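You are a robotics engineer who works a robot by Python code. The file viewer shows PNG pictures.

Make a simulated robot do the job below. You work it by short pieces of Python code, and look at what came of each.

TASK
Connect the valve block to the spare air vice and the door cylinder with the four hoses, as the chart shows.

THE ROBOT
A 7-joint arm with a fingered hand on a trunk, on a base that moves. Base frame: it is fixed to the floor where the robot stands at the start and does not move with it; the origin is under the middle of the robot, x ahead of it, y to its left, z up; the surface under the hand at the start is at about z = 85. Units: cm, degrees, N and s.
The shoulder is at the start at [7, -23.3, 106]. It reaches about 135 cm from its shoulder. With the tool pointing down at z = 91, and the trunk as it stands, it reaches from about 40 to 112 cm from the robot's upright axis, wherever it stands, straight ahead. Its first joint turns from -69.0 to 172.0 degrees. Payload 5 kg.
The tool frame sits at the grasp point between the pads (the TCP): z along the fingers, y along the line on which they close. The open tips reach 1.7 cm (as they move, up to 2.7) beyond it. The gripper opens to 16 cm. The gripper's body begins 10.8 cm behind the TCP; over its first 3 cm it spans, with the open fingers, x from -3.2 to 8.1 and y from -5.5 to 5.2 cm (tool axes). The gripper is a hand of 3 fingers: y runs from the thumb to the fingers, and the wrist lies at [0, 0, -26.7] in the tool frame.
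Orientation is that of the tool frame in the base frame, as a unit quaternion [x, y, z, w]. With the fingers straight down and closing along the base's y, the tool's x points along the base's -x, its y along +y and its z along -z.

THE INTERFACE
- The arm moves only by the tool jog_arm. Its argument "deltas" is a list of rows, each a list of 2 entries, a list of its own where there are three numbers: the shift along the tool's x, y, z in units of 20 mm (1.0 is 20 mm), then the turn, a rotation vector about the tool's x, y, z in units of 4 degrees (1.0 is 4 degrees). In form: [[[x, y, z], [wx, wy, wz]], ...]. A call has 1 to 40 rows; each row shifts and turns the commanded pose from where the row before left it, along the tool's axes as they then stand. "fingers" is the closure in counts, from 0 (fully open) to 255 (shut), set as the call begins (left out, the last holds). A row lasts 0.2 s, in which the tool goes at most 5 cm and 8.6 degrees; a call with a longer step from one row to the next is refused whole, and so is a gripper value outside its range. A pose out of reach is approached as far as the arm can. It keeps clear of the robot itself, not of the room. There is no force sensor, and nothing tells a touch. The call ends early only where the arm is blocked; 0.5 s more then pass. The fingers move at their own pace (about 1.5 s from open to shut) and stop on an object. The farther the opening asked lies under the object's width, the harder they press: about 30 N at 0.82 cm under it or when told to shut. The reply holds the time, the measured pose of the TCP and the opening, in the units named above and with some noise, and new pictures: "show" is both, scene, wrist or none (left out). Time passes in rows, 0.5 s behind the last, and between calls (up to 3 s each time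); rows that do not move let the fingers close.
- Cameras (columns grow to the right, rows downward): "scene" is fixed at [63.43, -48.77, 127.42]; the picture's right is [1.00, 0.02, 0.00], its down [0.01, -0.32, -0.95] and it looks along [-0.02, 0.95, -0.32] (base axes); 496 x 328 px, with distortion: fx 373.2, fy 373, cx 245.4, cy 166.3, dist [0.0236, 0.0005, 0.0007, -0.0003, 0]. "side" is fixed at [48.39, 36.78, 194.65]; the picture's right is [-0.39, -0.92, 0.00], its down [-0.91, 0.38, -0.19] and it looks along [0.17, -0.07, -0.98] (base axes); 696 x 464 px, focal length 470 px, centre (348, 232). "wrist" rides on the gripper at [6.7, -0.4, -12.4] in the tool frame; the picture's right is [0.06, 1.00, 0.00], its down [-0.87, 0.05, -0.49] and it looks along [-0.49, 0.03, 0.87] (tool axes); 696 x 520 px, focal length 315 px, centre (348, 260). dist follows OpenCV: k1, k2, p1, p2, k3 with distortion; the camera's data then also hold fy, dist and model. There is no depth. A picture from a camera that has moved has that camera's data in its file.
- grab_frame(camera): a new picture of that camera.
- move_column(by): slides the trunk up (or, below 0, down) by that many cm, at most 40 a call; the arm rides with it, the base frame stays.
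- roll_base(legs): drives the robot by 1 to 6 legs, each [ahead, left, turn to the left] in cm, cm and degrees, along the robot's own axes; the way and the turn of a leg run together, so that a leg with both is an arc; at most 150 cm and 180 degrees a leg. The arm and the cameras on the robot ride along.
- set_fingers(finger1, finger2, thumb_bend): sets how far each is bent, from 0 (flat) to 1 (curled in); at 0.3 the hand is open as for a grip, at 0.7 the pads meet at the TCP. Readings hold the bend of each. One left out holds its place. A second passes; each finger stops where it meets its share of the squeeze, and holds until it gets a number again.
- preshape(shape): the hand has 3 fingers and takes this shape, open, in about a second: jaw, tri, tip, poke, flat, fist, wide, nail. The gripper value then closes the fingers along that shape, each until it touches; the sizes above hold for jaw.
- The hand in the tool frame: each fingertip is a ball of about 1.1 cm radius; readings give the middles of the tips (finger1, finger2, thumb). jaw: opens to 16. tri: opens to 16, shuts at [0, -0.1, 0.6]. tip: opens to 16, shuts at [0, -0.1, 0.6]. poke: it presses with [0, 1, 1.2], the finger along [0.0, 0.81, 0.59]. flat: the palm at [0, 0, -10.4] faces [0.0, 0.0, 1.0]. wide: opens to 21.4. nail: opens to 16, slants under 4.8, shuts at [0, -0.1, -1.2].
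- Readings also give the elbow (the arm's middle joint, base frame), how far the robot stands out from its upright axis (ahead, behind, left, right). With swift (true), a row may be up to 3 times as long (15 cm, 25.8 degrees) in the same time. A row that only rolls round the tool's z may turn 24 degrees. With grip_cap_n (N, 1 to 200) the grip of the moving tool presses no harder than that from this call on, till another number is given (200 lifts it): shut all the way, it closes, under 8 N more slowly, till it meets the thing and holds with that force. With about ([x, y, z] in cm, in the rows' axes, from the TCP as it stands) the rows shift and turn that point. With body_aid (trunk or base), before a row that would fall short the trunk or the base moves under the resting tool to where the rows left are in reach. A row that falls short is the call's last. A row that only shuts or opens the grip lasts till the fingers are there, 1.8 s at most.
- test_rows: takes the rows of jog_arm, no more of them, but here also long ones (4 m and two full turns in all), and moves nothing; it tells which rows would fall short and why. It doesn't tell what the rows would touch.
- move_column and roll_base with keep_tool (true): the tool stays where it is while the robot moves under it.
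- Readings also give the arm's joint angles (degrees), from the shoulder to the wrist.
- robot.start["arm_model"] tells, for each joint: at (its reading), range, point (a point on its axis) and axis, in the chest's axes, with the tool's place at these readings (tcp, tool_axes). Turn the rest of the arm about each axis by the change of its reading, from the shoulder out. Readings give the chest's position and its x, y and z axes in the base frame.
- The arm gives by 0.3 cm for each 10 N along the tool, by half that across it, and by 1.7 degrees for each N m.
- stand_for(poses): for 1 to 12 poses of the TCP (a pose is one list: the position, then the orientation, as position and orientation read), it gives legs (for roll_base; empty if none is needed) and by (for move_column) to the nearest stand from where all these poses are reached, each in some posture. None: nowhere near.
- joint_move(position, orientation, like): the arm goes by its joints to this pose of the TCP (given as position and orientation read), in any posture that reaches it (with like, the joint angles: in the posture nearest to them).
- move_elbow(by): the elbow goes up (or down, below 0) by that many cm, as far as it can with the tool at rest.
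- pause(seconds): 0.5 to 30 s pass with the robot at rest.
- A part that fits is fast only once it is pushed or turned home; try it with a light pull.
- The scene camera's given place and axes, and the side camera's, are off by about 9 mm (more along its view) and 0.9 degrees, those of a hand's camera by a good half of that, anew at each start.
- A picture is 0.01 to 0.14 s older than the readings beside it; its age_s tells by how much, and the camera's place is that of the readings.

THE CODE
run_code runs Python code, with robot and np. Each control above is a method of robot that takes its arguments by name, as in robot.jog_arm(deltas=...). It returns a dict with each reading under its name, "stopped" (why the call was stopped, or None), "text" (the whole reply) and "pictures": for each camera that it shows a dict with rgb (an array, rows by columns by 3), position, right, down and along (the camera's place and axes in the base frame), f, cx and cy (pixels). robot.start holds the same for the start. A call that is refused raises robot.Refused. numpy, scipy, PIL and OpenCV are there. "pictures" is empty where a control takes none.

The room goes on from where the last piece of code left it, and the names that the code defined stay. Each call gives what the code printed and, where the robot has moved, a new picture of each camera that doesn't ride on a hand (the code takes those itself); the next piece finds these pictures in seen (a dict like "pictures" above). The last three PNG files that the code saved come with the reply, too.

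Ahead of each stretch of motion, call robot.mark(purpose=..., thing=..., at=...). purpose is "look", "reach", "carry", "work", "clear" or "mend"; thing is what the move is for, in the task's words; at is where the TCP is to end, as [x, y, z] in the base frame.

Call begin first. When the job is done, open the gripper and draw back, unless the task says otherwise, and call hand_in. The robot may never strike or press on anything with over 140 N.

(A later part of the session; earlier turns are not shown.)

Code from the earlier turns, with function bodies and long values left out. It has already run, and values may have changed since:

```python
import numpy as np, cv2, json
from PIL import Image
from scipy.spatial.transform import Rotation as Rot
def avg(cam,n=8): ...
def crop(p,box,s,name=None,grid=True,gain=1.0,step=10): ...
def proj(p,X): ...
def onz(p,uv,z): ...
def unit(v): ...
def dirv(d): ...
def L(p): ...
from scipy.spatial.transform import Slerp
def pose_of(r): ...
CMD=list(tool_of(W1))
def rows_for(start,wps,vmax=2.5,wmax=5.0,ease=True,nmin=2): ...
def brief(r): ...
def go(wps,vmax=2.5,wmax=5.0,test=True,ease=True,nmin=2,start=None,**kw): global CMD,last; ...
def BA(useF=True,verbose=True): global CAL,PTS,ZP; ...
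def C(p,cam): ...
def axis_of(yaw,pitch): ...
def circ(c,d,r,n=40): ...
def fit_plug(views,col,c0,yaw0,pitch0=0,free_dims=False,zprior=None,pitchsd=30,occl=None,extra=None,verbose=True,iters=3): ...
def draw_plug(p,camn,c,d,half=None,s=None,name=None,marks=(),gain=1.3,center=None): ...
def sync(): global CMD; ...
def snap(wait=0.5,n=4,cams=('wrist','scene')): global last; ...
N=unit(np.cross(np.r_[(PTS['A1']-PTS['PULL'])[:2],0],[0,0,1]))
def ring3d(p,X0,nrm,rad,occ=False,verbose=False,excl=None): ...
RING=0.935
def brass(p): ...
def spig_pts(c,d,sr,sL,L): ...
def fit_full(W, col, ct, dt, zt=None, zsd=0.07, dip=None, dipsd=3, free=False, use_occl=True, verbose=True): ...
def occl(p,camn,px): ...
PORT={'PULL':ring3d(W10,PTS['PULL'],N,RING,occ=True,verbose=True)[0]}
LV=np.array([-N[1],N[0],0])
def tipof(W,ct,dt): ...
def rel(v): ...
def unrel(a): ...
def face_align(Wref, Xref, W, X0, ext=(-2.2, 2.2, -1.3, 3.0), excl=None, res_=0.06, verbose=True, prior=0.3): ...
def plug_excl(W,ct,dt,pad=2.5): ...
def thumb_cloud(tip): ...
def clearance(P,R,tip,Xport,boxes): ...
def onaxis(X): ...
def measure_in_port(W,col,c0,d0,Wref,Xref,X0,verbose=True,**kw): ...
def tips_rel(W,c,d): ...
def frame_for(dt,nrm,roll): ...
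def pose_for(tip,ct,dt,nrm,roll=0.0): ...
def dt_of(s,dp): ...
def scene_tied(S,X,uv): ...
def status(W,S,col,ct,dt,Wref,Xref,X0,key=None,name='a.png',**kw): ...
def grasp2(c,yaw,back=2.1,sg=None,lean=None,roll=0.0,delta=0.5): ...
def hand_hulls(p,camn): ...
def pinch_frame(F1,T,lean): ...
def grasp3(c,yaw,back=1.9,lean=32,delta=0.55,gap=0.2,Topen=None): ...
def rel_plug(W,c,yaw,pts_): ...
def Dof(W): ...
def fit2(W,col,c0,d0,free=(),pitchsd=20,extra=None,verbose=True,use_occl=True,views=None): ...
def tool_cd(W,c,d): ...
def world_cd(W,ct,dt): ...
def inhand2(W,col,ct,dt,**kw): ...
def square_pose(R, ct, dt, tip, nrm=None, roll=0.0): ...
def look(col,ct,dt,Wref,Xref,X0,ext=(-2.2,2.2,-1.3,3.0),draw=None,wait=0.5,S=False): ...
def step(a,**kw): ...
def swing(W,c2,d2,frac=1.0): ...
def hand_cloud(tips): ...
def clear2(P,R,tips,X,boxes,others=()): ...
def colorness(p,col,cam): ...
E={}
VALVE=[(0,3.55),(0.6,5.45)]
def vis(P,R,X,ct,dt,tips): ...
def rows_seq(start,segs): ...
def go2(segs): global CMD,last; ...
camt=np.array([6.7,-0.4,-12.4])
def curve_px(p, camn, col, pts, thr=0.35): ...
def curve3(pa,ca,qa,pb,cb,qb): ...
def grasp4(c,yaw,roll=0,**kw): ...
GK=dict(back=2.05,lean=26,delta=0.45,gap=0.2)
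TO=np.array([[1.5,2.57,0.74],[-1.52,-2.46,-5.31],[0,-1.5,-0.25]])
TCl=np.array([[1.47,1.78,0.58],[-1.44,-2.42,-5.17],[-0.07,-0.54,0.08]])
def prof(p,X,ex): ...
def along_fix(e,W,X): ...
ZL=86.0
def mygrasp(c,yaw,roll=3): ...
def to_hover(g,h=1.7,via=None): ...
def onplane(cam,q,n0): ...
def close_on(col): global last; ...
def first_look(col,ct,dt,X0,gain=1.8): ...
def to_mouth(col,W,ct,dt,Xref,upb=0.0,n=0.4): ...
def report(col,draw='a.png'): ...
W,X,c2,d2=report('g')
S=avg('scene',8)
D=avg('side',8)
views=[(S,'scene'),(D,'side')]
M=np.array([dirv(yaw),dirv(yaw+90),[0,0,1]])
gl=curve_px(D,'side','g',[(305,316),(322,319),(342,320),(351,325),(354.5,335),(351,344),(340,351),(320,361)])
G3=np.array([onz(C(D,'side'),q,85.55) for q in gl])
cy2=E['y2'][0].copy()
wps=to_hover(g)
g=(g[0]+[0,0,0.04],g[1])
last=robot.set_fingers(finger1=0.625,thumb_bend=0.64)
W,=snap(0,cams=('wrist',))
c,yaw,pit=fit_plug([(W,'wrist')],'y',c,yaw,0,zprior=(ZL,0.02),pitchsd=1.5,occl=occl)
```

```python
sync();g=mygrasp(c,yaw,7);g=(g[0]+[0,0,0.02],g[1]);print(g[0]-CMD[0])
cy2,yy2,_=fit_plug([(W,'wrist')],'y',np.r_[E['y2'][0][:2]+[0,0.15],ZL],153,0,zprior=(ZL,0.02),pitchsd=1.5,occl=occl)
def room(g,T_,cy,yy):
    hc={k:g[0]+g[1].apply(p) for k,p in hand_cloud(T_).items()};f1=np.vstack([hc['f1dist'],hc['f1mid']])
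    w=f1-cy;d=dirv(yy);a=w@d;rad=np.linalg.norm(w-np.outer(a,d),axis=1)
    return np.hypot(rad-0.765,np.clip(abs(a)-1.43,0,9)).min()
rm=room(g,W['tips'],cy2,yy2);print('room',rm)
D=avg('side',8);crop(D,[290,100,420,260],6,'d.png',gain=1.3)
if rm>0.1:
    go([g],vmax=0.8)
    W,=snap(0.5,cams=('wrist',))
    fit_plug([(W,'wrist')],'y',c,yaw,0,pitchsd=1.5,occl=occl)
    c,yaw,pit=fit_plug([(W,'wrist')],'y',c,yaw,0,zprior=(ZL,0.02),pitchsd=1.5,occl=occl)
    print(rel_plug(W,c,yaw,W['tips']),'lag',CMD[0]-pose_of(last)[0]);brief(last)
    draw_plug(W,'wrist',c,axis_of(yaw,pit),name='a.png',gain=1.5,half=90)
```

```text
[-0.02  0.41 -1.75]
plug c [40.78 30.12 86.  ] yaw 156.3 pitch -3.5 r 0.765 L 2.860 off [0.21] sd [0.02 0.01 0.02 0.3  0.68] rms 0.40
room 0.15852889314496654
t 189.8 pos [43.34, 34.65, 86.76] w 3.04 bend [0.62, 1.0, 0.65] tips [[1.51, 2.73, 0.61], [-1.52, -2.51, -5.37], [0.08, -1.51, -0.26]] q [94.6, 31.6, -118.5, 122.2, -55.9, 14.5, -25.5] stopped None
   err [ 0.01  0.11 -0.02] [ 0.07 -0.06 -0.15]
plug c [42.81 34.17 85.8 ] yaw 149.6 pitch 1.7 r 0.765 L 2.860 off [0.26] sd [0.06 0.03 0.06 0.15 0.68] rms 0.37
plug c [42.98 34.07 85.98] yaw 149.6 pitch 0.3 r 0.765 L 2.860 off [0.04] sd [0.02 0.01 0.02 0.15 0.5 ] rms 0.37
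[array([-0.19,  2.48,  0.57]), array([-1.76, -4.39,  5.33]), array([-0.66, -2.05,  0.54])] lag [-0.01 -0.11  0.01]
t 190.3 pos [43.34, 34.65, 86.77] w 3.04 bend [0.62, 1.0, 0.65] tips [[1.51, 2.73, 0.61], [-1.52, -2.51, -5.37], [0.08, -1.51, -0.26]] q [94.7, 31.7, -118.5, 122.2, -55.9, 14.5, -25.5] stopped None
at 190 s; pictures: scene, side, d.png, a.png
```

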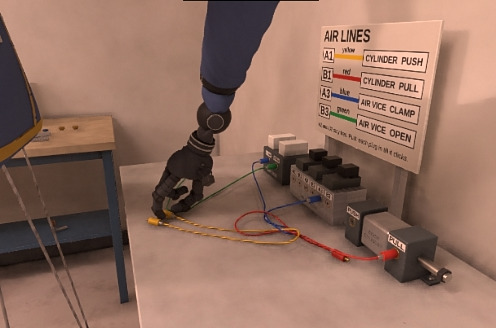

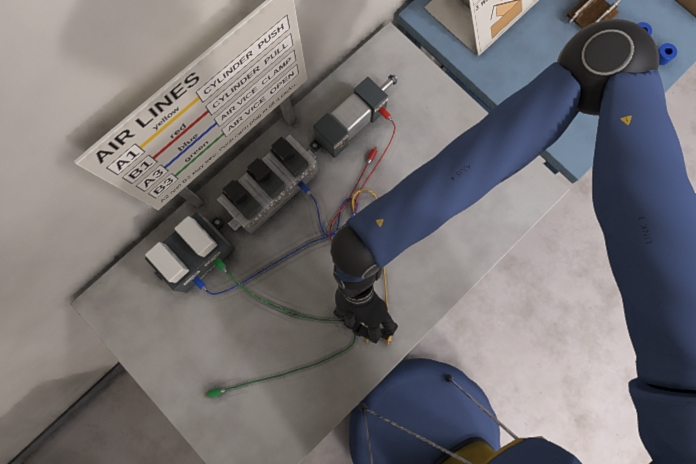

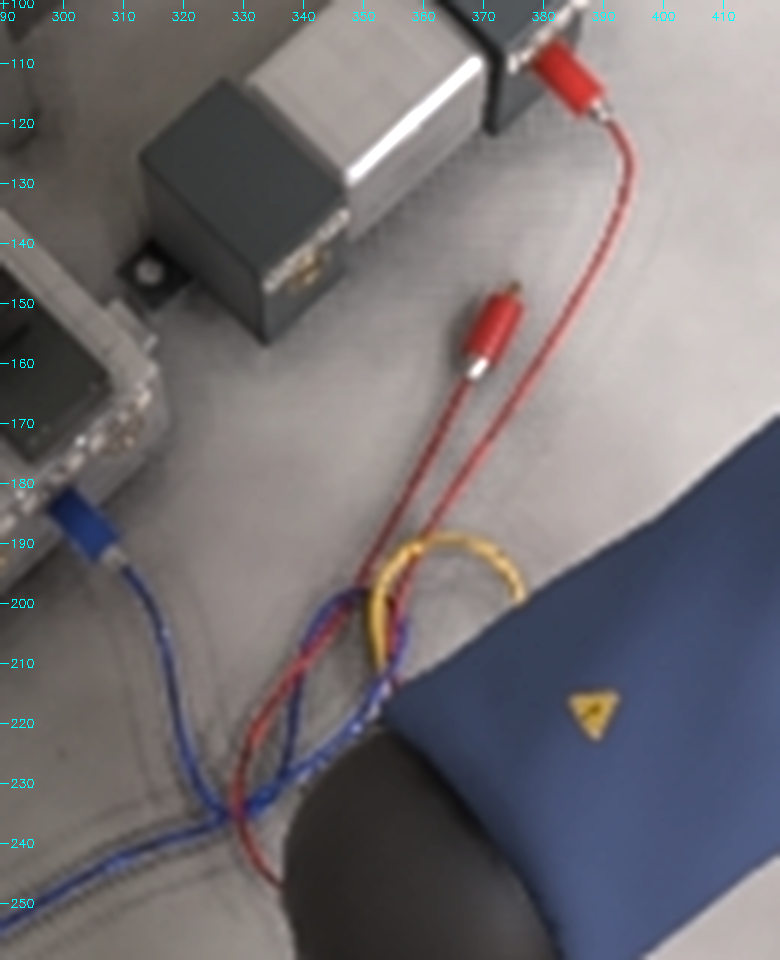

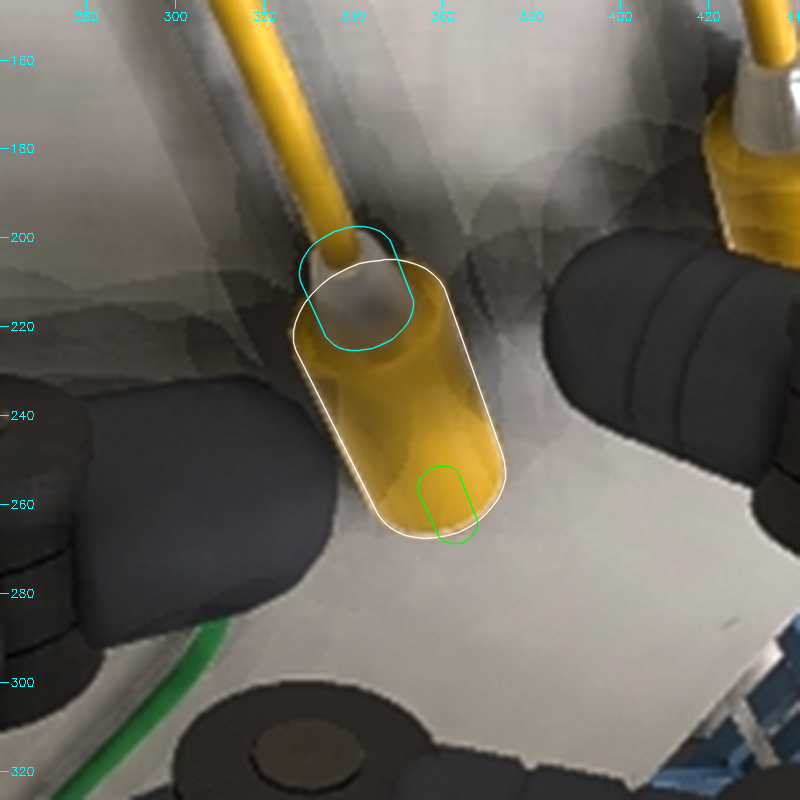

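```python
W,ct,dt,tips=close_on('y')
X0=PORT['A3']+LV*np.linalg.norm((PTS['A1']-PTS['A3'])[:2]);print(X0)
for roll in (-15,-7,0,10):
    P,R=square_pose(CMD[1],ct,dt,X0+N*0.86,roll=roll);print(roll,clear2(P,R,tips,X0,VALVE),R.apply([0,0,1]))
```

```text
t 191.6 pos [43.23, 34.73, 86.88] w 1.89 bend [0.69, 1.0, 0.64] tips [[1.55, 1.35, 0.48], [-1.52, -2.51, -5.37], [0.0, -1.58, -0.33]] q [94.7, 31.5, -118.4, 122.1, -56.0, 14.9, -25.3] stopped None
t 192.5 pos [43.31, 34.75, 86.97] w 1.5 bend [0.69, 1.0, 0.68] tips [[1.53, 1.45, 0.33], [-1.52, -2.51, -5.37], [0.01, -1.08, -0.25]] q [94.8, 31.6, -118.4, 122.2, -56.0, 14.7, -25.4] stopped None
t 193.0 pos [43.31, 34.75, 86.97] w 1.5 bend [0.69, 1.0, 0.68] tips [[1.53, 1.45, 0.33], [-1.52, -2.51, -5.37], [0.01, -1.08, -0.25]] q [94.8, 31.6, -118.4, 122.2, -56.0, 14.7, -25.4] stopped None
  in tool [0.77 0.36 0.82] dir [-0.747, 0.488, 0.452] | world yaw-N 141.0 pitch -0.5 | pinch along -0.44 up 0.63 skew 6.9 D 3.01
(array([43.1 , 33.99, 86.09]), array([-0.95,  0.32, -0.01])) lag [ 0.02 -0.21 -0.19]
[75.28 48.33 90.21]
-15 {'f1dist': 0.64, 'f1mid': 0.17, 'f1prox': 2.0, 'f2dist': 1.04, 'f2mid': 0.52, 'f2prox': 0.25, 'thdist': 0.89, 'thmid': 2.08, 'thprox': 4.16, 'cam': 12.19} [ 0.32  0.43 -0.84]
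-7 {'f1dist': 0.64, 'f1mid': 0.17, 'f1prox': 1.8, 'f2dist': 1.09, 'f2mid': 0.56, 'f2prox': 0.41, 'thdist': 0.89, 'thmid': 2.08, 'thprox': 4.16, 'cam': 12.17} [ 0.36  0.32 -0.88]
0 {'f1dist': 0.64, 'f1mid': 0.17, 'f1prox': 1.58, 'f2dist': 1.19, 'f2mid': 0.56, 'f2prox': 0.46, 'thdist': 0.89, 'thmid': 2.08, 'thprox': 4.19, 'cam': 12.11} [ 0.4   0.22 -0.89]
10 {'f1dist': 0.64, 'f1mid': 0.17, 'f1prox': 1.29, 'f2dist': 1.34, 'f2mid': 0.39, 'f2prox': 0.34, 'thdist': 0.89, 'thmid': 2.08, 'thprox': 4.35, 'cam': 11.95} [ 0.45  0.08 -0.89]
at 193 s; pictures: scene, side, a.png
```

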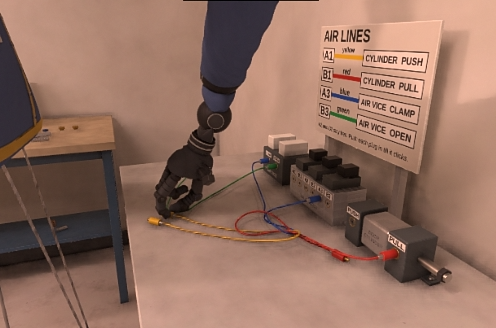

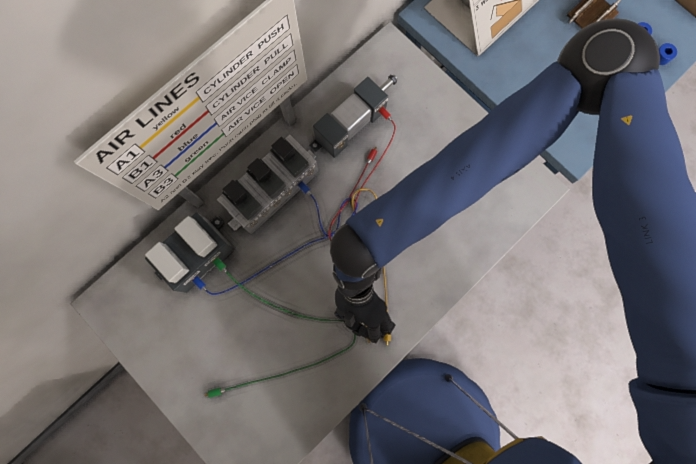

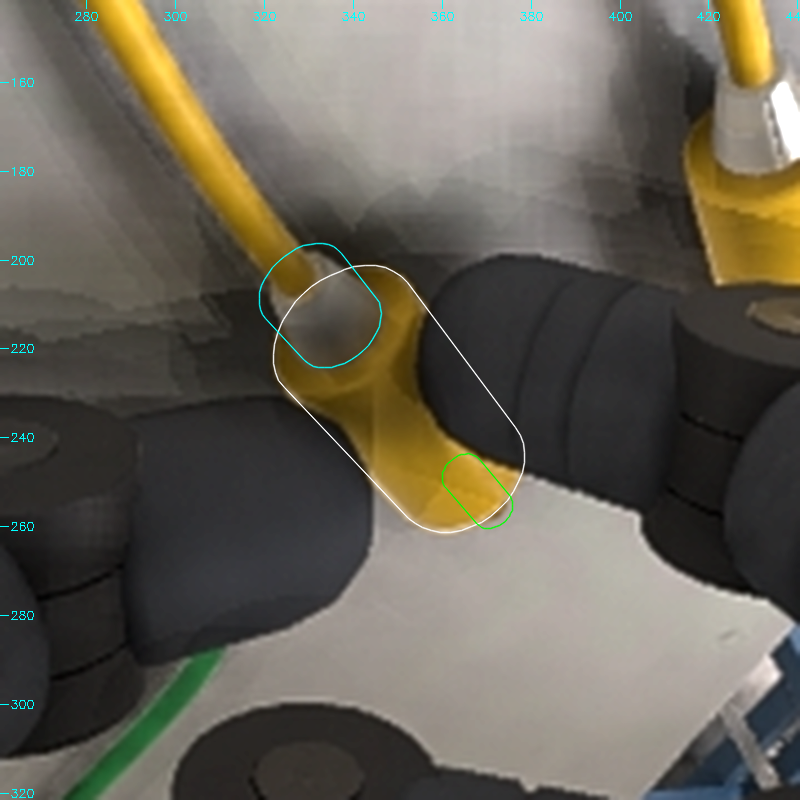

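```python
X0=np.array([75.25,48.3,90.1])
ctg=ct+0.1*unit(ct-camt)
Pa,Ra=square_pose(CMD[1],ctg,dt,X0+unrel([-1.3,0,-0.4]),roll=-5)
robot.mark(purpose='carry',thing='yellow hose plug to valve port A1',at=square_pose(CMD[1],ctg,dt,X0+N*0.8,roll=-5)[0].round(1).tolist())
P0,R0=CMD;sl=Slerp([0,1],Rot.concatenate([R0,Ra]));print(np.degrees((Ra*R0.inv()).as_rotvec()))
go2([([(P0+[0,0,1.4],R0)],dict(vmax=0.7,ease=False)),
     ([(P0+[1.5,2.0,3.6],sl(0.08)),(np.array([51.5,42,92.5]),sl(0.38)),(np.array([61,45,93.0]),sl(0.70)),(Pa+unrel([-3.0,0,1.6]),sl(0.95)),(Pa+unrel([-0.7,0,0.2]),Ra),(Pa,Ra)],dict(vmax=1.8,wmax=5.5))])
W,Xs,c2,d2=first_look('y',ctg,dt,X0,gain=1.5)
```

```text
[   0.37    6.54 -140.93]
t 199.8 pos [72.08, 46.34, 90.66] w 1.48 bend [0.7, 1.0, 0.68] tips [[1.53, 1.45, 0.33], [-1.52, -2.51, -5.37], [0.08, -1.13, -0.07]] q [90.0, 30.5, -105.5, 112.6, -58.8, -29.7, 105.0] stopped None
   rows 32 err [-0.07  0.12  0.08] [-0.04 -0.22 -0.17]
  in tool [0.72 0.32 0.93] dir [-0.783, 0.495, 0.376] | world yaw-N -1.7 pitch 4.8 | pinch along -0.44 up 0.66 skew 5.6 D 2.99
  ring uv [381.58 271.72] r 0.944 n 51 mad 0.002 X [75.1  48.33 90.15]
X-X0 [-0.13  0.08  0.05] port-tip [1.21 0.02 0.21] axis-tip dist 1.629
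at 200 s; pictures: scene, side, w.png, a.png, s.png
```

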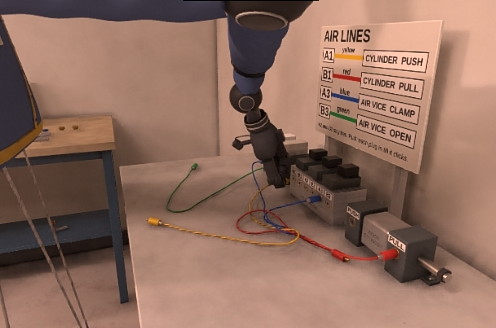

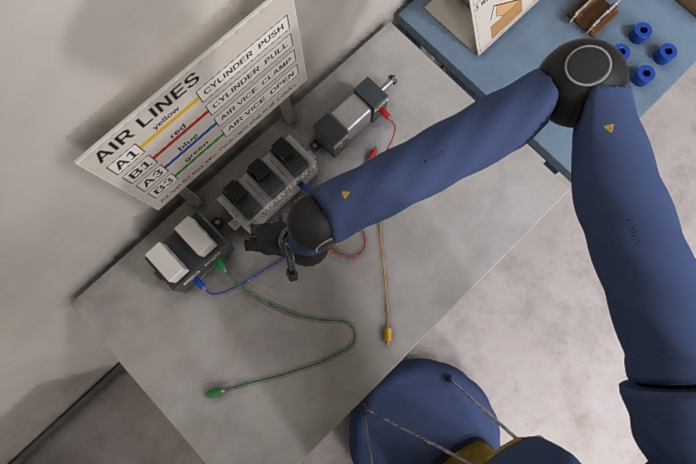

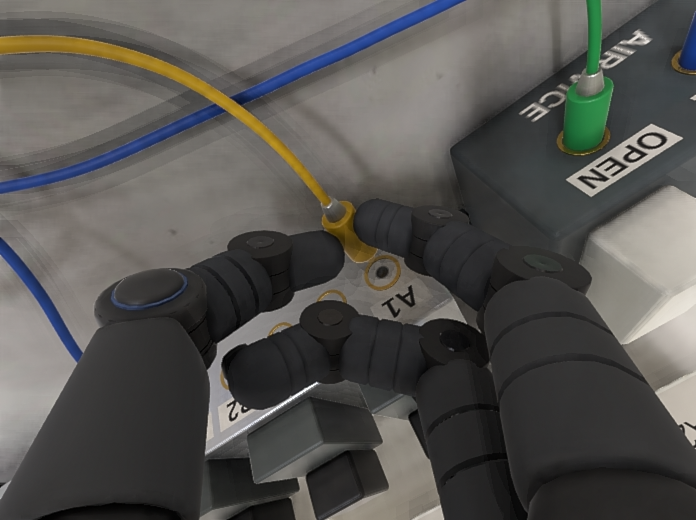

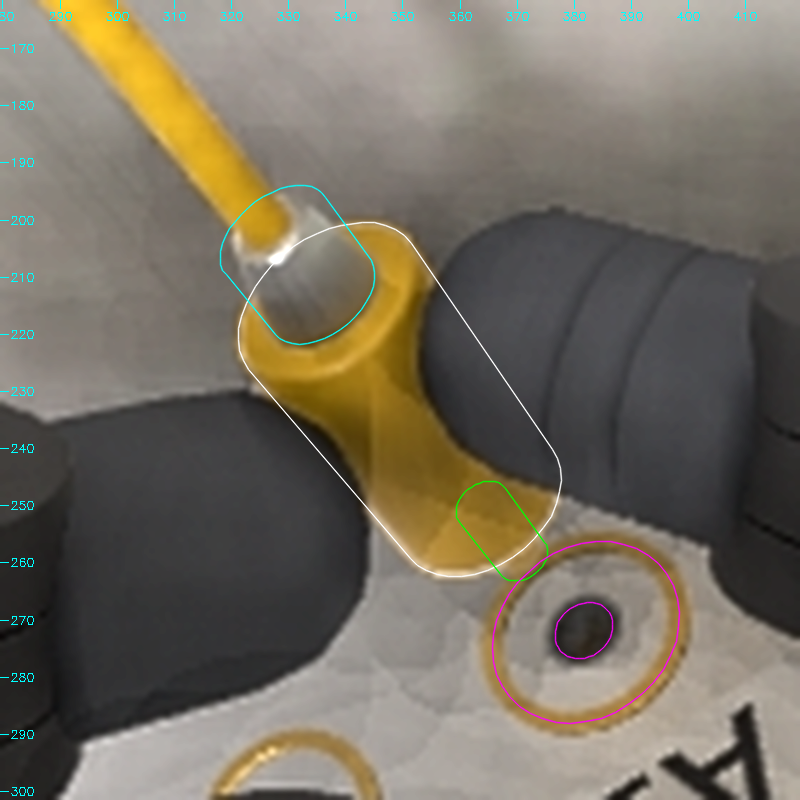

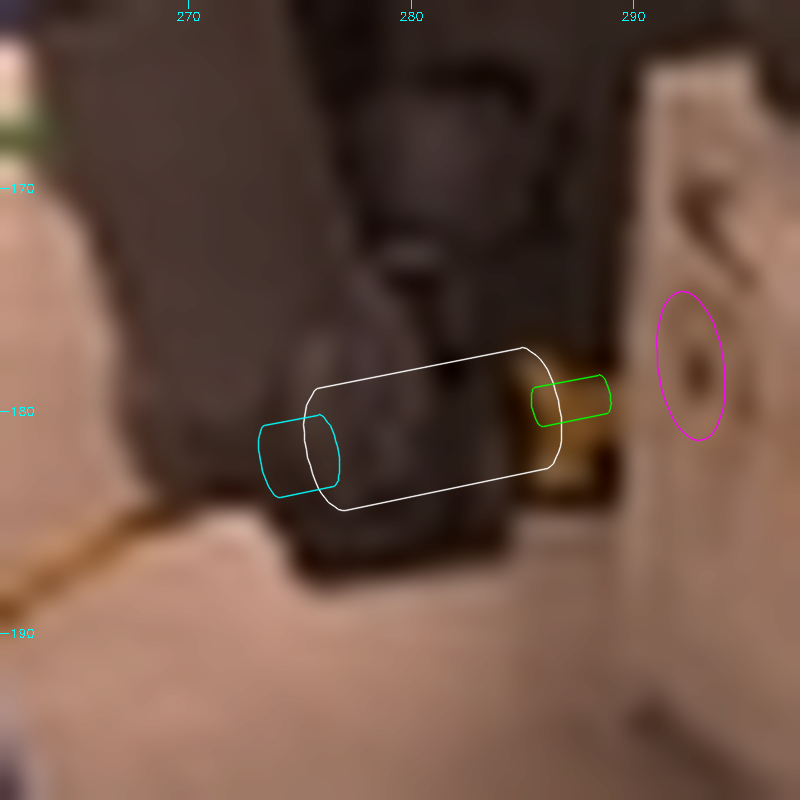

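```python
_occl0=occl if '_occl0' not in globals() else _occl0
RINGMASK=[None]
def ringpx(p,X,px,r0=0.76,r1=1.11):
    cam=C(p,'wrist');d=cam['along']+np.outer((px[:,0]-cam['cx'])/cam['f'],cam['right'])+np.outer((px[:,1]-cam['cy'])/cam['f'],cam['down'])
    t=((X-cam['position'])@N)/(d@N);r=np.linalg.norm(cam['position']+d*t[:,None]-X,axis=1);return (r>r0)&(r<r1)
_fit2=fit2 if '_fit2' not in globals() else _fit2
def fit2(W,col,c0,d0,**kw):
    global occl
    if RINGMASK[0] is not None and col in 'yr': occl=lambda p,cn,px:_occl0(p,cn,px)|ringpx(p,RINGMASK[0],px)
    try: return _fit2(W,col,c0,d0,**kw)
    finally: occl=_occl0
RINGMASK[0]=Xs
c3,d3=inhand2(W,'y',c2,d2)
print(rel(Xs-tipof(W,c3,d3)))
W2,=snap(0,n=16,cams=('wrist',))
c3,d3=inhand2(W2,'y',c2,d2);print(rel(Xs-tipof(W2,c3,d3)))
cw,dw=world_cd(W2,c3,d3)
for fr in [(),('r',),('L',),('fL','fr','fr2')]: fit2(W2,'y',cw,dw,free=fr)
a=draw_plug(W2,'wrist',cw,dw,half=45,gain=1.5,name='a.png');q=proj(C(W2,'wrist'),cw)
crop(W2,[q[0]-45,q[1]-45,q[0]+45,q[1]+45],800/90,'b.png',gain=1.5);
```

```text
in tool [0.72 0.32 0.93] dir [-0.783, 0.495, 0.376] | world yaw-N -1.7 pitch 4.8 | pinch along -0.45 up 0.66 skew 5.6 D 2.99
[1.21 0.02 0.21]
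  in tool [0.72 0.32 0.92] dir [-0.783, 0.495, 0.376] | world yaw-N -1.7 pitch 4.8 | pinch along -0.44 up 0.66 skew 5.6 D 2.99
[1.21 0.02 0.21]
  plug [71.81 47.15 89.75] yaw 18.9 pitch 4.8 dims  off -0.01 sd [0.04 0.01 0.04 0.2  0.39] rms 0.23
  plug [71.78 47.14 89.78] yaw 18.9 pitch 4.6 dims [0.76, 2.86, 0.45, 0.34, 0.7] off 0.02 sd [0.11 0.03 0.1  0.25 0.68] rms 0.23
  plug [71.79 47.14 89.77] yaw 19.0 pitch 5.0 dims [0.765, 2.843, 0.45, 0.34, 0.7] off -0.01 sd [0.07 0.02 0.06 0.26 0.74] rms 0.22
  plug [71.85 47.16 89.71] yaw 19.0 pitch 4.9 dims [0.765, 2.86, 0.455, 0.374, 0.704] off 0.09 sd [0.08 0.02 0.07 0.21 0.58] rms 0.23
at 200 s; pictures: a.png, b.png
```

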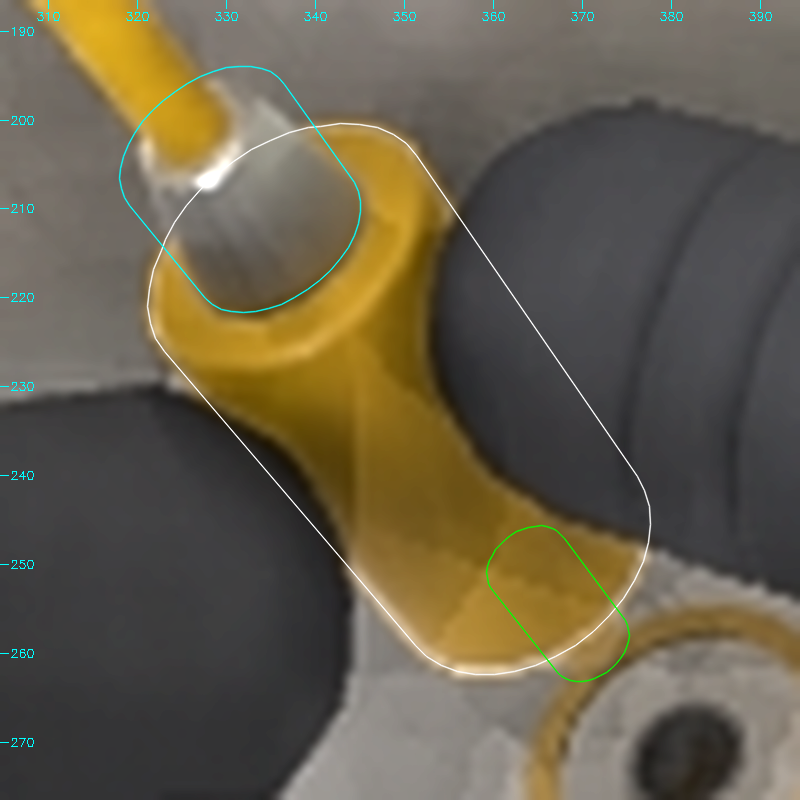

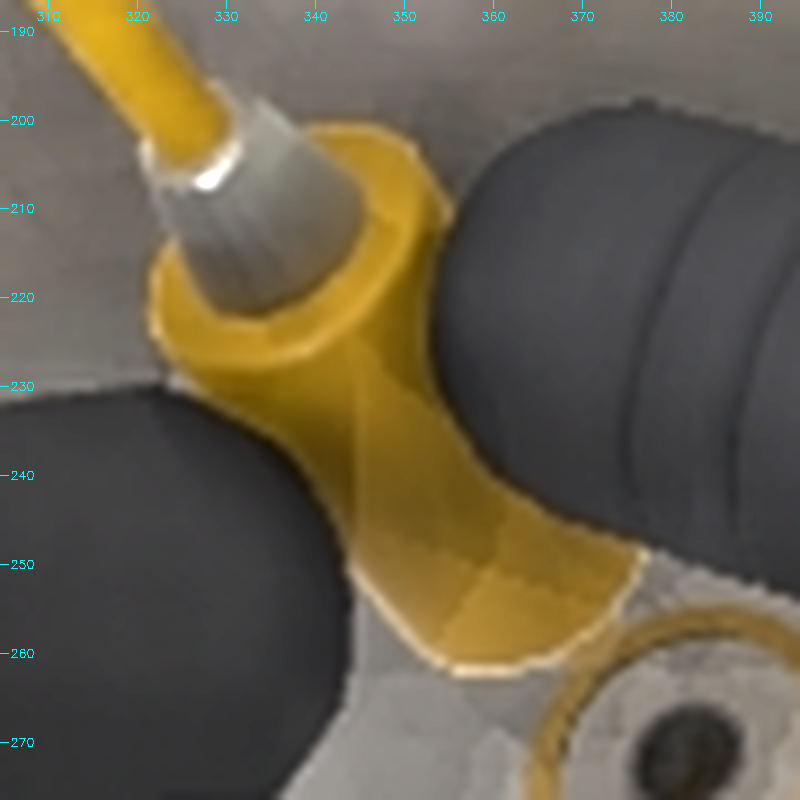

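```python
ct,dt=c3.copy(),d3.copy();tips=W['tips'].copy()
for roll in (-15,-8,0,8,15):
    P,R=square_pose(CMD[1],ct,dt,Xs+N*1.0,roll=roll);k=hand_cloud(tips)['f2prox'];w=np.array([rel(x) for x in P+R.apply(k)-Xs])
    k2=hand_cloud(tips)['f2mid'];w2=np.array([rel(x) for x in P+R.apply(k2)-Xs])
    print(roll,clear2(P,R,tips,Xs,VALVE),w[w[:,0].argmax()],w2[w2[:,0].argmax()])
crop(W2,[180,340,520,520],3.3,'w.png',gain=1.6,step=20)
cam=C(W2,'wrist')
def onz_rel(q,h): return rel(onz(cam,np.array(q,float),Xs[2]+h)-Xs)
print('grey top corners',[onz_rel(q,5.45) for q in [(247,437),(256,481),(318,449),(382,444),(305,398)]])
```

```text
-15 {'f1dist': 0.41, 'f1mid': -0.07, 'f1prox': 1.77, 'f2dist': 0.52, 'f2mid': -0.01, 'f2prox': -0.0, 'thdist': 0.65, 'thmid': 1.77, 'thprox': 3.63, 'cam': 11.63} [ 1.69 -1.13  6.64] [ 1.13 -1.26  6.71]
-8 {'f1dist': 0.4, 'f1mid': -0.08, 'f1prox': 1.63, 'f2dist': 0.58, 'f2mid': 0.03, 'f2prox': 0.2, 'thdist': 0.65, 'thmid': 1.77, 'thprox': 3.63, 'cam': 11.71} [ 1.69 -0.31  6.73] [ 1.13 -0.43  6.81]
0 {'f1dist': 0.4, 'f1mid': -0.08, 'f1prox': 1.38, 'f2dist': 0.71, 'f2mid': 0.1, 'f2prox': 0.2, 'thdist': 0.65, 'thmid': 1.77, 'thprox': 3.65, 'cam': 11.69} [1.69 0.63 6.7 ] [1.13 0.52 6.81]
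8 {'f1dist': 0.4, 'f1mid': -0.08, 'f1prox': 1.04, 'f2dist': 0.88, 'f2mid': 0.07, 'f2prox': 0.11, 'thdist': 0.65, 'thmid': 1.77, 'thprox': 3.78, 'cam': 11.58} [1.69 1.55 6.55] [1.13 1.46 6.67]
15 {'f1dist': 0.4, 'f1mid': -0.08, 'f1prox': 0.78, 'f2dist': 0.98, 'f2mid': 0.0, 'f2prox': 0.09, 'thdist': 0.65, 'thmid': 1.77, 'thprox': 3.96, 'cam': 11.43} [1.69 2.34 6.31] [1.13 2.26 6.44]
grey top corners [array([-4.22, -6.75,  5.45]), array([  1.63, -11.45,   5.45]), array([ 2.41, -7.91,  5.45]), array([10.56, -7.45,  5.45]), array([-4.45, -3.98,  5.45])]
at 200 s; pictures: w.png
```

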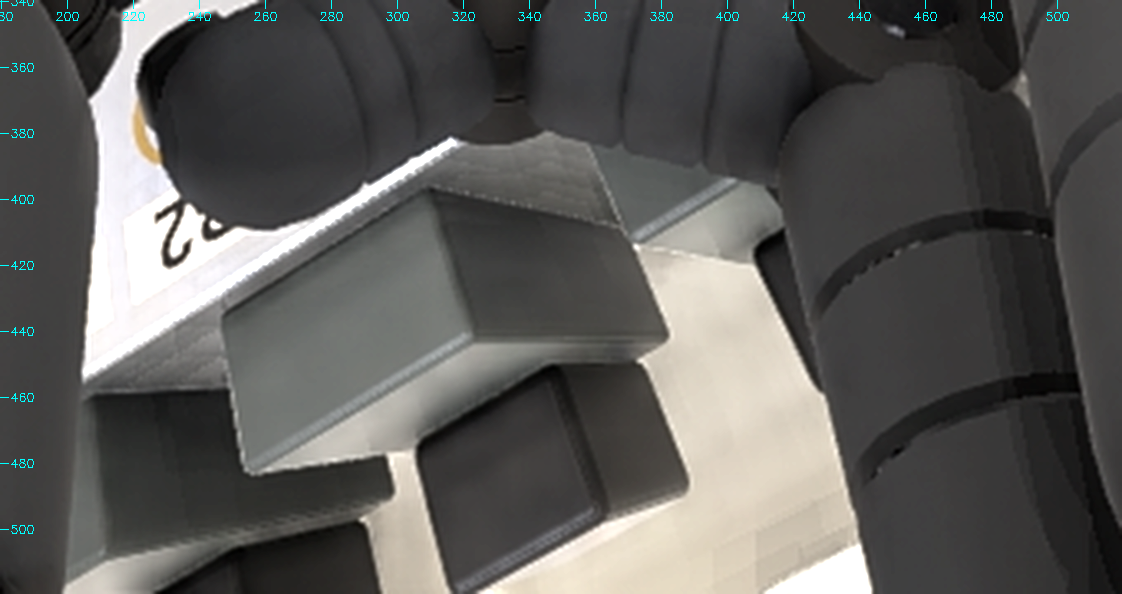

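```python
Wref=W;Xref=Xs.copy();Wref['excl']=plug_excl(W,ct,dt,pad=4)
Pn,Rn=swing(W,ct,dt,frac=0.8);e=rel(Xref-tipof(W,ct,dt))
go([(Pn+unrel(e-[0.42,0,-0.04]),Rn)],vmax=0.35,wmax=2,ease=False)
W,X,c2,d2=look('y',ct,dt,Wref,Xref,Xref,ext=(-2.6,1.6,-1.3,3.0),draw='a.png')
Xr=ring3d(W,X,N,RING,occ=True,verbose=True,excl=plug_excl(W,c2,d2,pad=4))[0];print('ring',rel(Xr-tipof(W,ct,dt)))
lag0=rel(CMD[0]-pose_of(last)[0]);print('lag',lag0)
S=avg('scene',24)
draw_plug(S,'scene',*world_cd(W,ct,dt),marks=[circ(X,N,RING)],half=14,name='s.png',gain=1.6);
```

```text
t 201.3 pos [72.88, 46.64, 90.95] w 1.48 bend [0.7, 1.0, 0.68] tips [[1.53, 1.45, 0.33], [-1.52, -2.51, -5.37], [0.08, -1.13, -0.07]] q [90.5, 30.0, -104.5, 109.5, -60.0, -23.3, 102.6] stopped None
   err [-0.09  0.15 -0.02] [-0.01  0.15 -0.  ]
  in tool [0.73 0.32 0.91] dir [-0.783, 0.496, 0.375] | world yaw-N -0.1 pitch 0.8 | pinch along -0.44 up 0.66 skew 5.7 D 2.99
  tips [1.53, 1.45, 0.33] [0.08, -1.13, -0.07] slip along -0.01 | port-tip old grasp [ 0.41 -0.02  0.08] now [ 0.42 -0.02  0.07]
  ring uv [374.3  264.26] r 0.931 n 46 mad 0.002 X [75.15 48.31 90.11]
ring [ 0.48 -0.02  0.03]
lag [ 0.04 -0.14  0.02]
at 202 s; pictures: scene, side, a.png, s.png
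```

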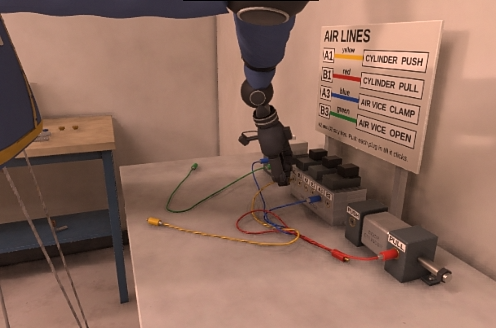

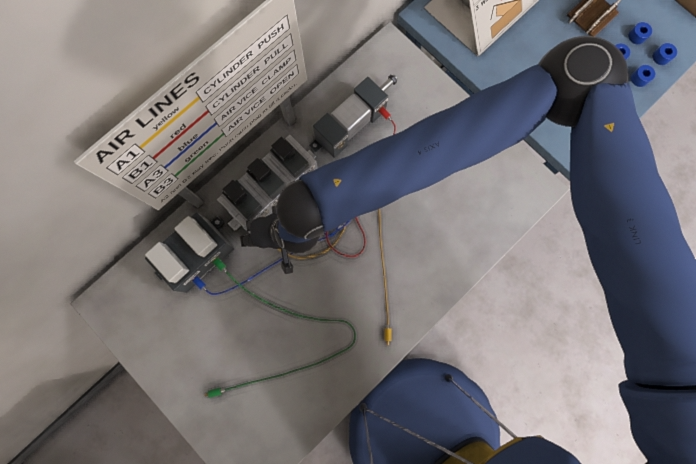

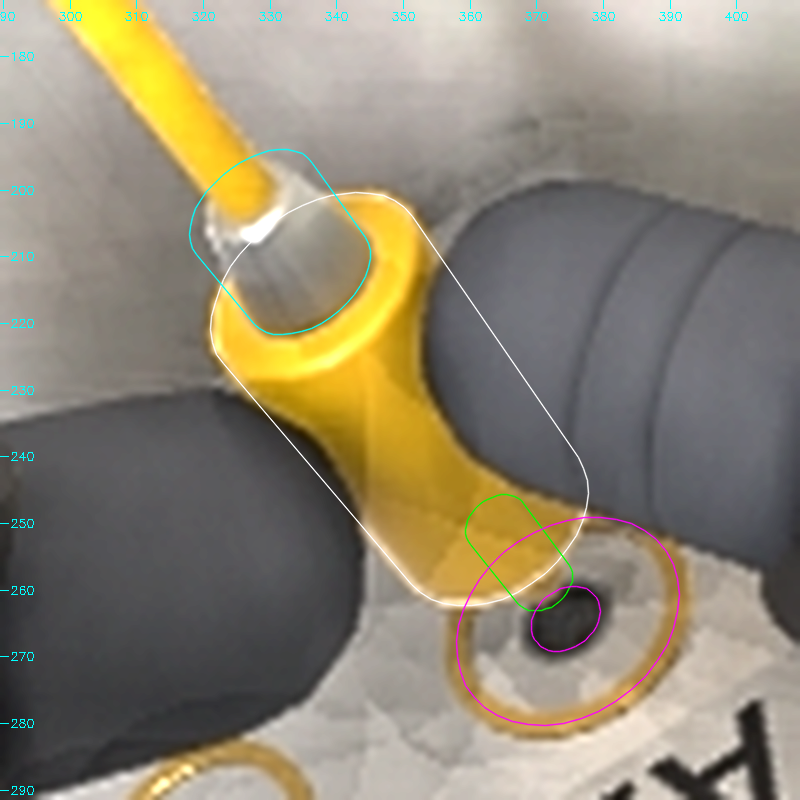

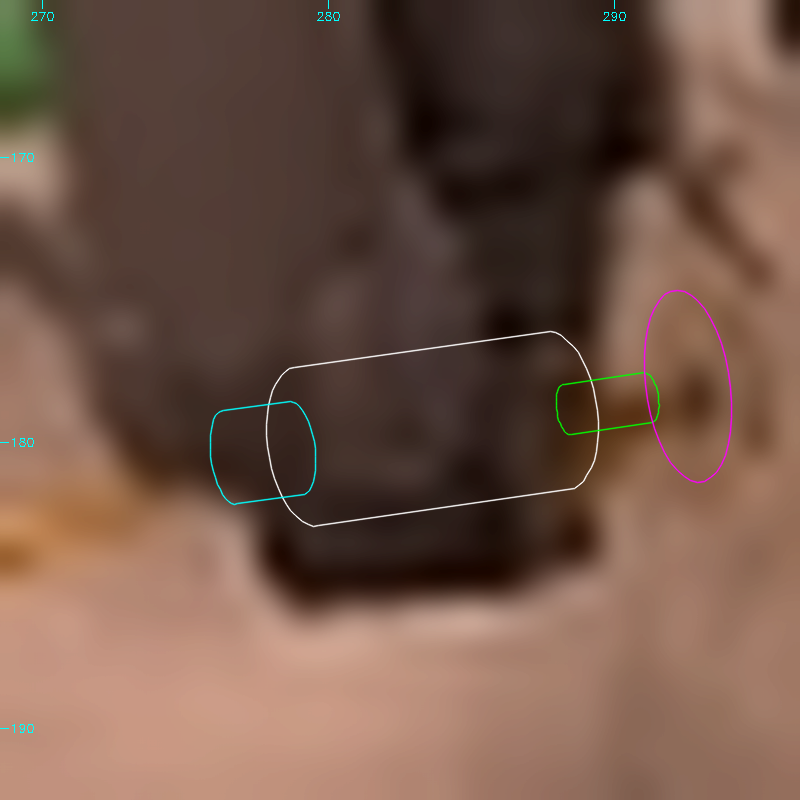

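```python
robot.mark(purpose='work',thing='push yellow plug into A1 till it clicks',at=(CMD[0]+N*1.35).round(1).tolist())
EXT=(-2.6,1.6,-1.3,3.0)
go([(CMD[0]+unrel([0.1,-0.02,0.1]),CMD[1]),(CMD[0]+unrel([0.75,-0.02,0.1]),CMD[1])],vmax=0.2,ease=False)
RINGMASK[0]=X
W,X,c2,d2=report('y')
```

```text
t 202.9 pos [73.48, 46.86, 91.07] w 1.47 bend [0.7, 1.0, 0.68] tips [[1.47, 1.32, 0.21], [-1.52, -2.51, -5.37], [-0.03, -1.24, -0.16]] q [90.5, 29.8, -104.2, 108.5, -60.0, -22.7, 102.0] stopped None
   err [-0.2   0.12  0.  ] [-0.13  0.14  0.09]
  in tool [0.73 0.28 0.92] dir [-0.791, 0.505, 0.345] | world yaw-N -0.1 pitch 2.5 | pinch along -0.42 up 0.78 skew 4.5 D 2.99
  tips [1.47, 1.32, 0.21] [-0.03, -1.24, -0.16] slip along -0.03 | port-tip old grasp [-0.19 -0.06 -0.03] now [-0.17 -0.02 -0.09]
on axis [-0.27 -0.01  0.  ] lag [ 0.1  -0.04 -0.02]
at 203 s; pictures: scene, side, a.png
```

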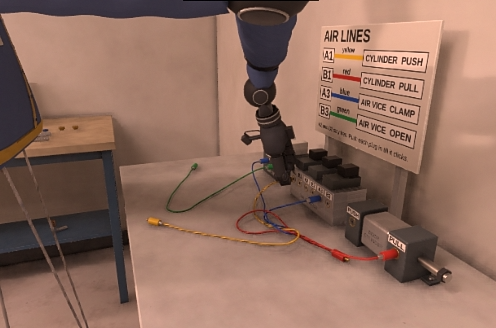

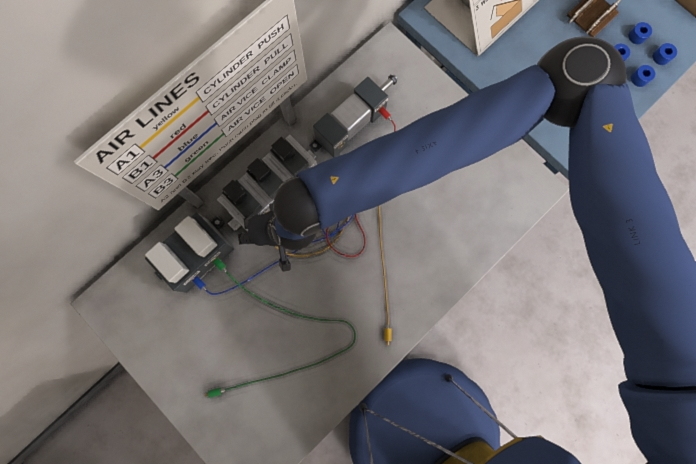

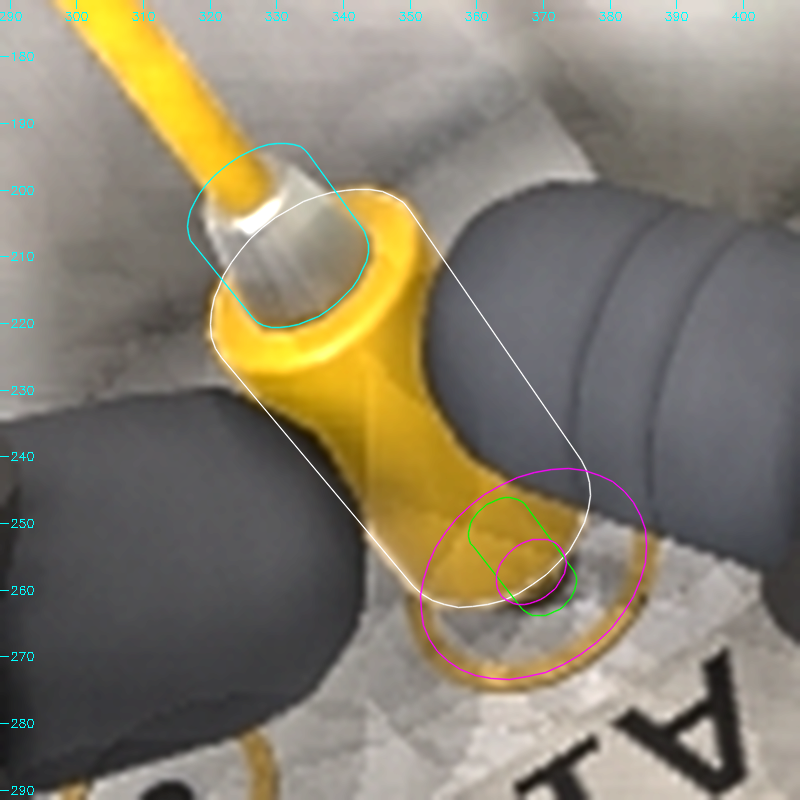

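```python
go([(CMD[0]+unrel([0.1,-0.02,0.1]),CMD[1]),(CMD[0]+unrel([0.9,-0.02,0.1]),CMD[1])],vmax=0.16,ease=False)
RINGMASK[0]=X
W,X,c2,d2=report('y')
```

```text
t 205.1 pos [74.02, 47.22, 91.15] w 1.37 bend [0.7, 1.0, 0.68] tips [[1.51, 1.24, 0.36], [-1.52, -2.51, -5.37], [-0.03, -1.24, -0.16]] q [90.4, 29.6, -104.0, 107.4, -59.8, -21.9, 101.0] stopped None
   err [-0.51  0.18 -0.02] [-0.24  0.39  0.13]
  in tool [0.84 0.06 0.88] dir [-0.797, 0.475, 0.374] | world yaw-N -1.2 pitch 0.3 | pinch along -0.24 up 0.71 skew 2.8 D 2.97
  tips [1.51, 1.24, 0.36] [-0.03, -1.24, -0.16] slip along -0.24 | port-tip old grasp [-0.91 -0.16 -0.13] now [-0.67  0.05 -0.05]
on axis [-0.72  0.05  0.  ] lag [ 0.31 -0.21 -0.01]
at 206 s; pictures: scene, side, a.png
```

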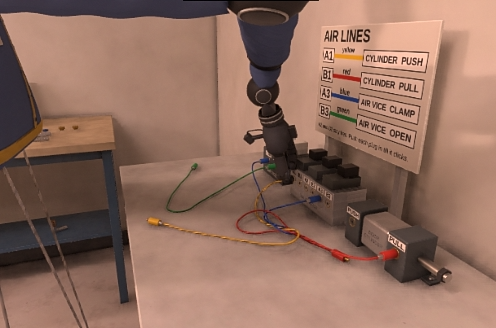

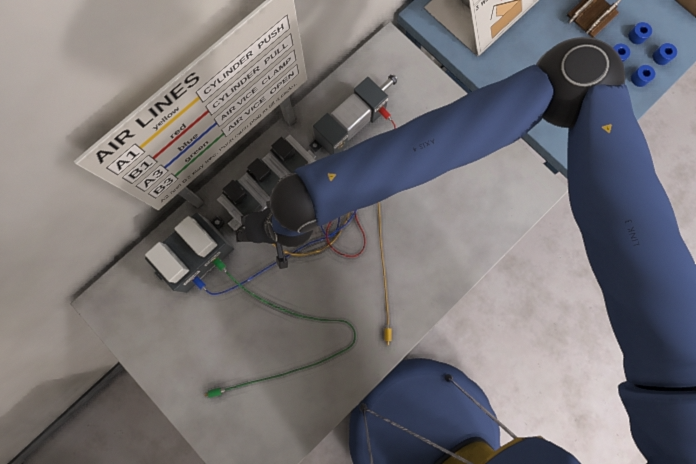

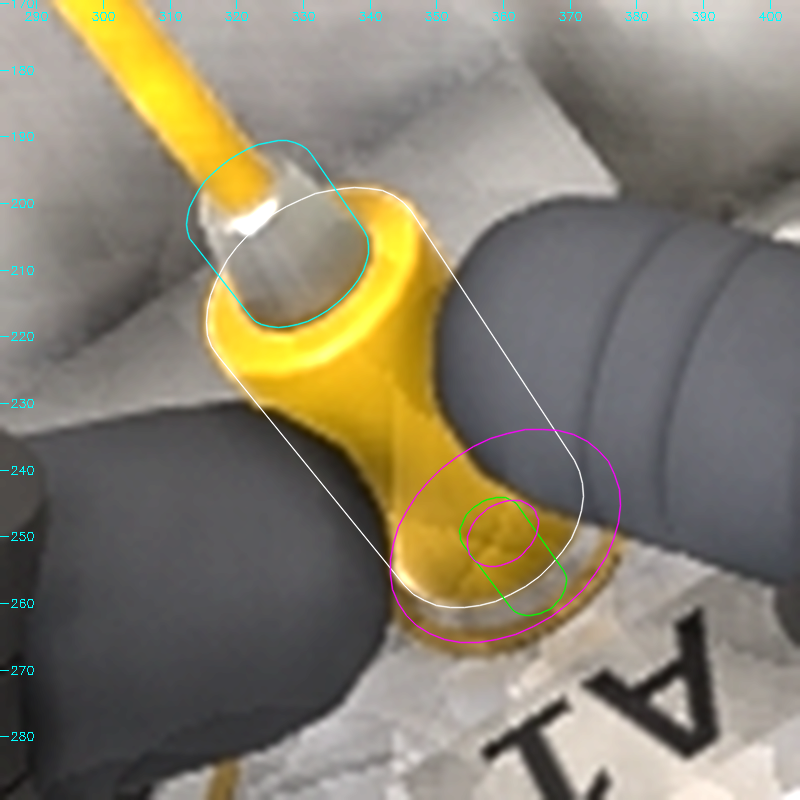

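```python
step([0.28,-0.04,0],vmax=0.14)
RINGMASK[0]=X
W,X,c2,d2=report('y')
Image.fromarray(W['rgb']).save('w.png')
```

```text
t 206.5 pos [74.28, 47.25, 91.11] w 1.34 bend [0.7, 1.0, 0.68] tips [[1.51, 1.24, 0.36], [-1.52, -2.51, -5.37], [-0.03, -1.24, -0.16]] q [90.4, 29.5, -103.9, 107.1, -59.8, -21.7, 100.7] stopped None
   err [-0.53  0.15 -0.06] [-0.13  0.38  0.14]
  in tool [0.86 0.05 0.83] dir [-0.794, 0.481, 0.371] | world yaw-N -1.0 pitch 0.5 | pinch along -0.20 up 0.68 skew 3.2 D 2.97
  tips [1.51, 1.24, 0.36] [-0.03, -1.24, -0.16] slip along -0.28 | port-tip old grasp [-1.12 -0.17 -0.18] now [-0.84  0.02 -0.14]
on axis [-0.99  0.04  0.  ] lag [ 0.38 -0.18  0.05]
at 207 s; pictures: scene, side, a.png, w.png
```

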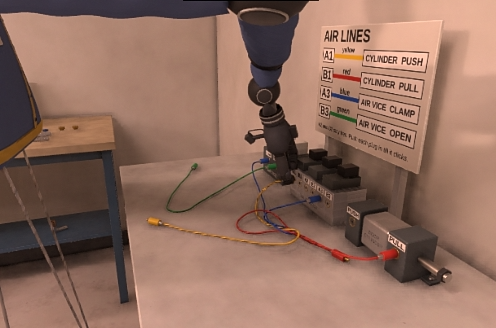

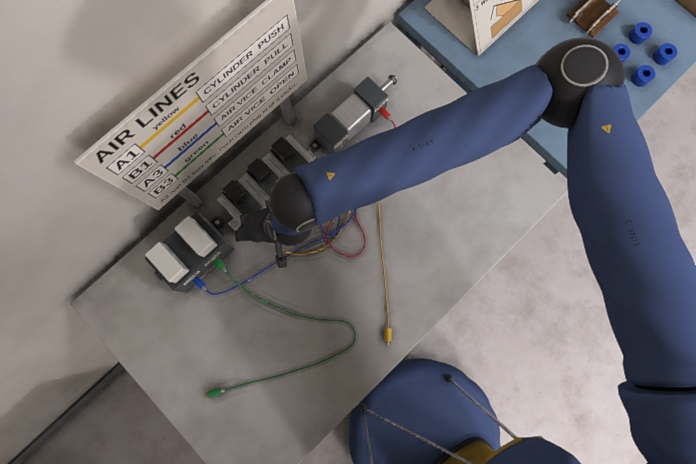

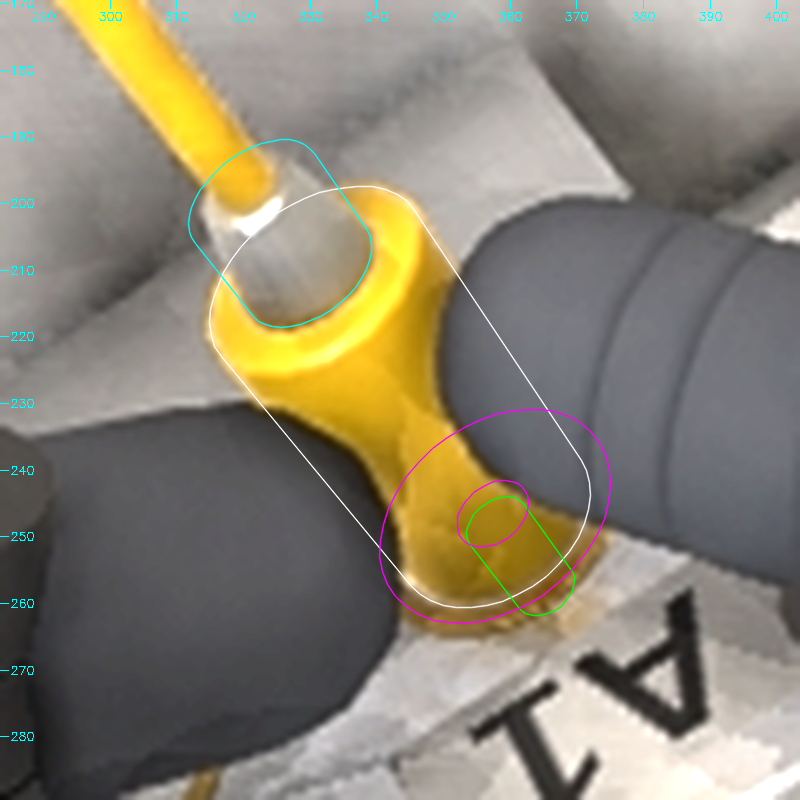

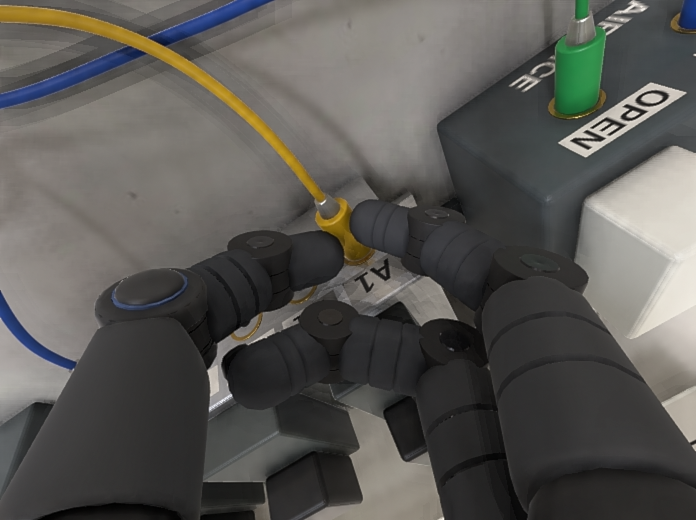

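```python
robot.mark(purpose='work',thing='light pull on yellow plug in A1',at=(CMD[0]-N*0.7).round(1).tolist())
step([-0.72,0,0],vmax=0.36)
W,X,c2,d2=report('y')
S=avg('scene',12);D=avg('side',12)
crop(D,[340,95,420,175],10,'d.png',gain=1.3);crop(S,[290,220,410,280],9,'s.png',gain=1.3);
```

```text
t 207.8 pos [74.15, 47.07, 91.17] w 1.34 bend [0.7, 1.0, 0.68] tips [[1.49, 1.33, 0.38], [-1.52, -2.51, -5.37], [0.02, -1.02, -0.09]] q [90.3, 29.8, -103.8, 107.8, -59.8, -22.6, 101.3] stopped None
   err [0.02 0.22 0.  ] [ 0.09  0.02 -0.  ]
  in tool [0.79 0.24 0.93] dir [-0.794, 0.483, 0.369] | world yaw-N -1.3 pitch 1.1 | pinch along -0.30 up 0.71 skew 2.9 D 2.81
  tips [1.49, 1.33, 0.38] [0.02, -1.02, -0.09] slip along -0.09 | port-tip old grasp [-0.97 -0.02 -0.15] now [-0.88  0.04 -0.11]
on axis [-0.99  0.05  0.  ] lag [-0.12 -0.05 -0.02]
at 208 s; pictures: scene, side, a.png, d.png, s.png
```

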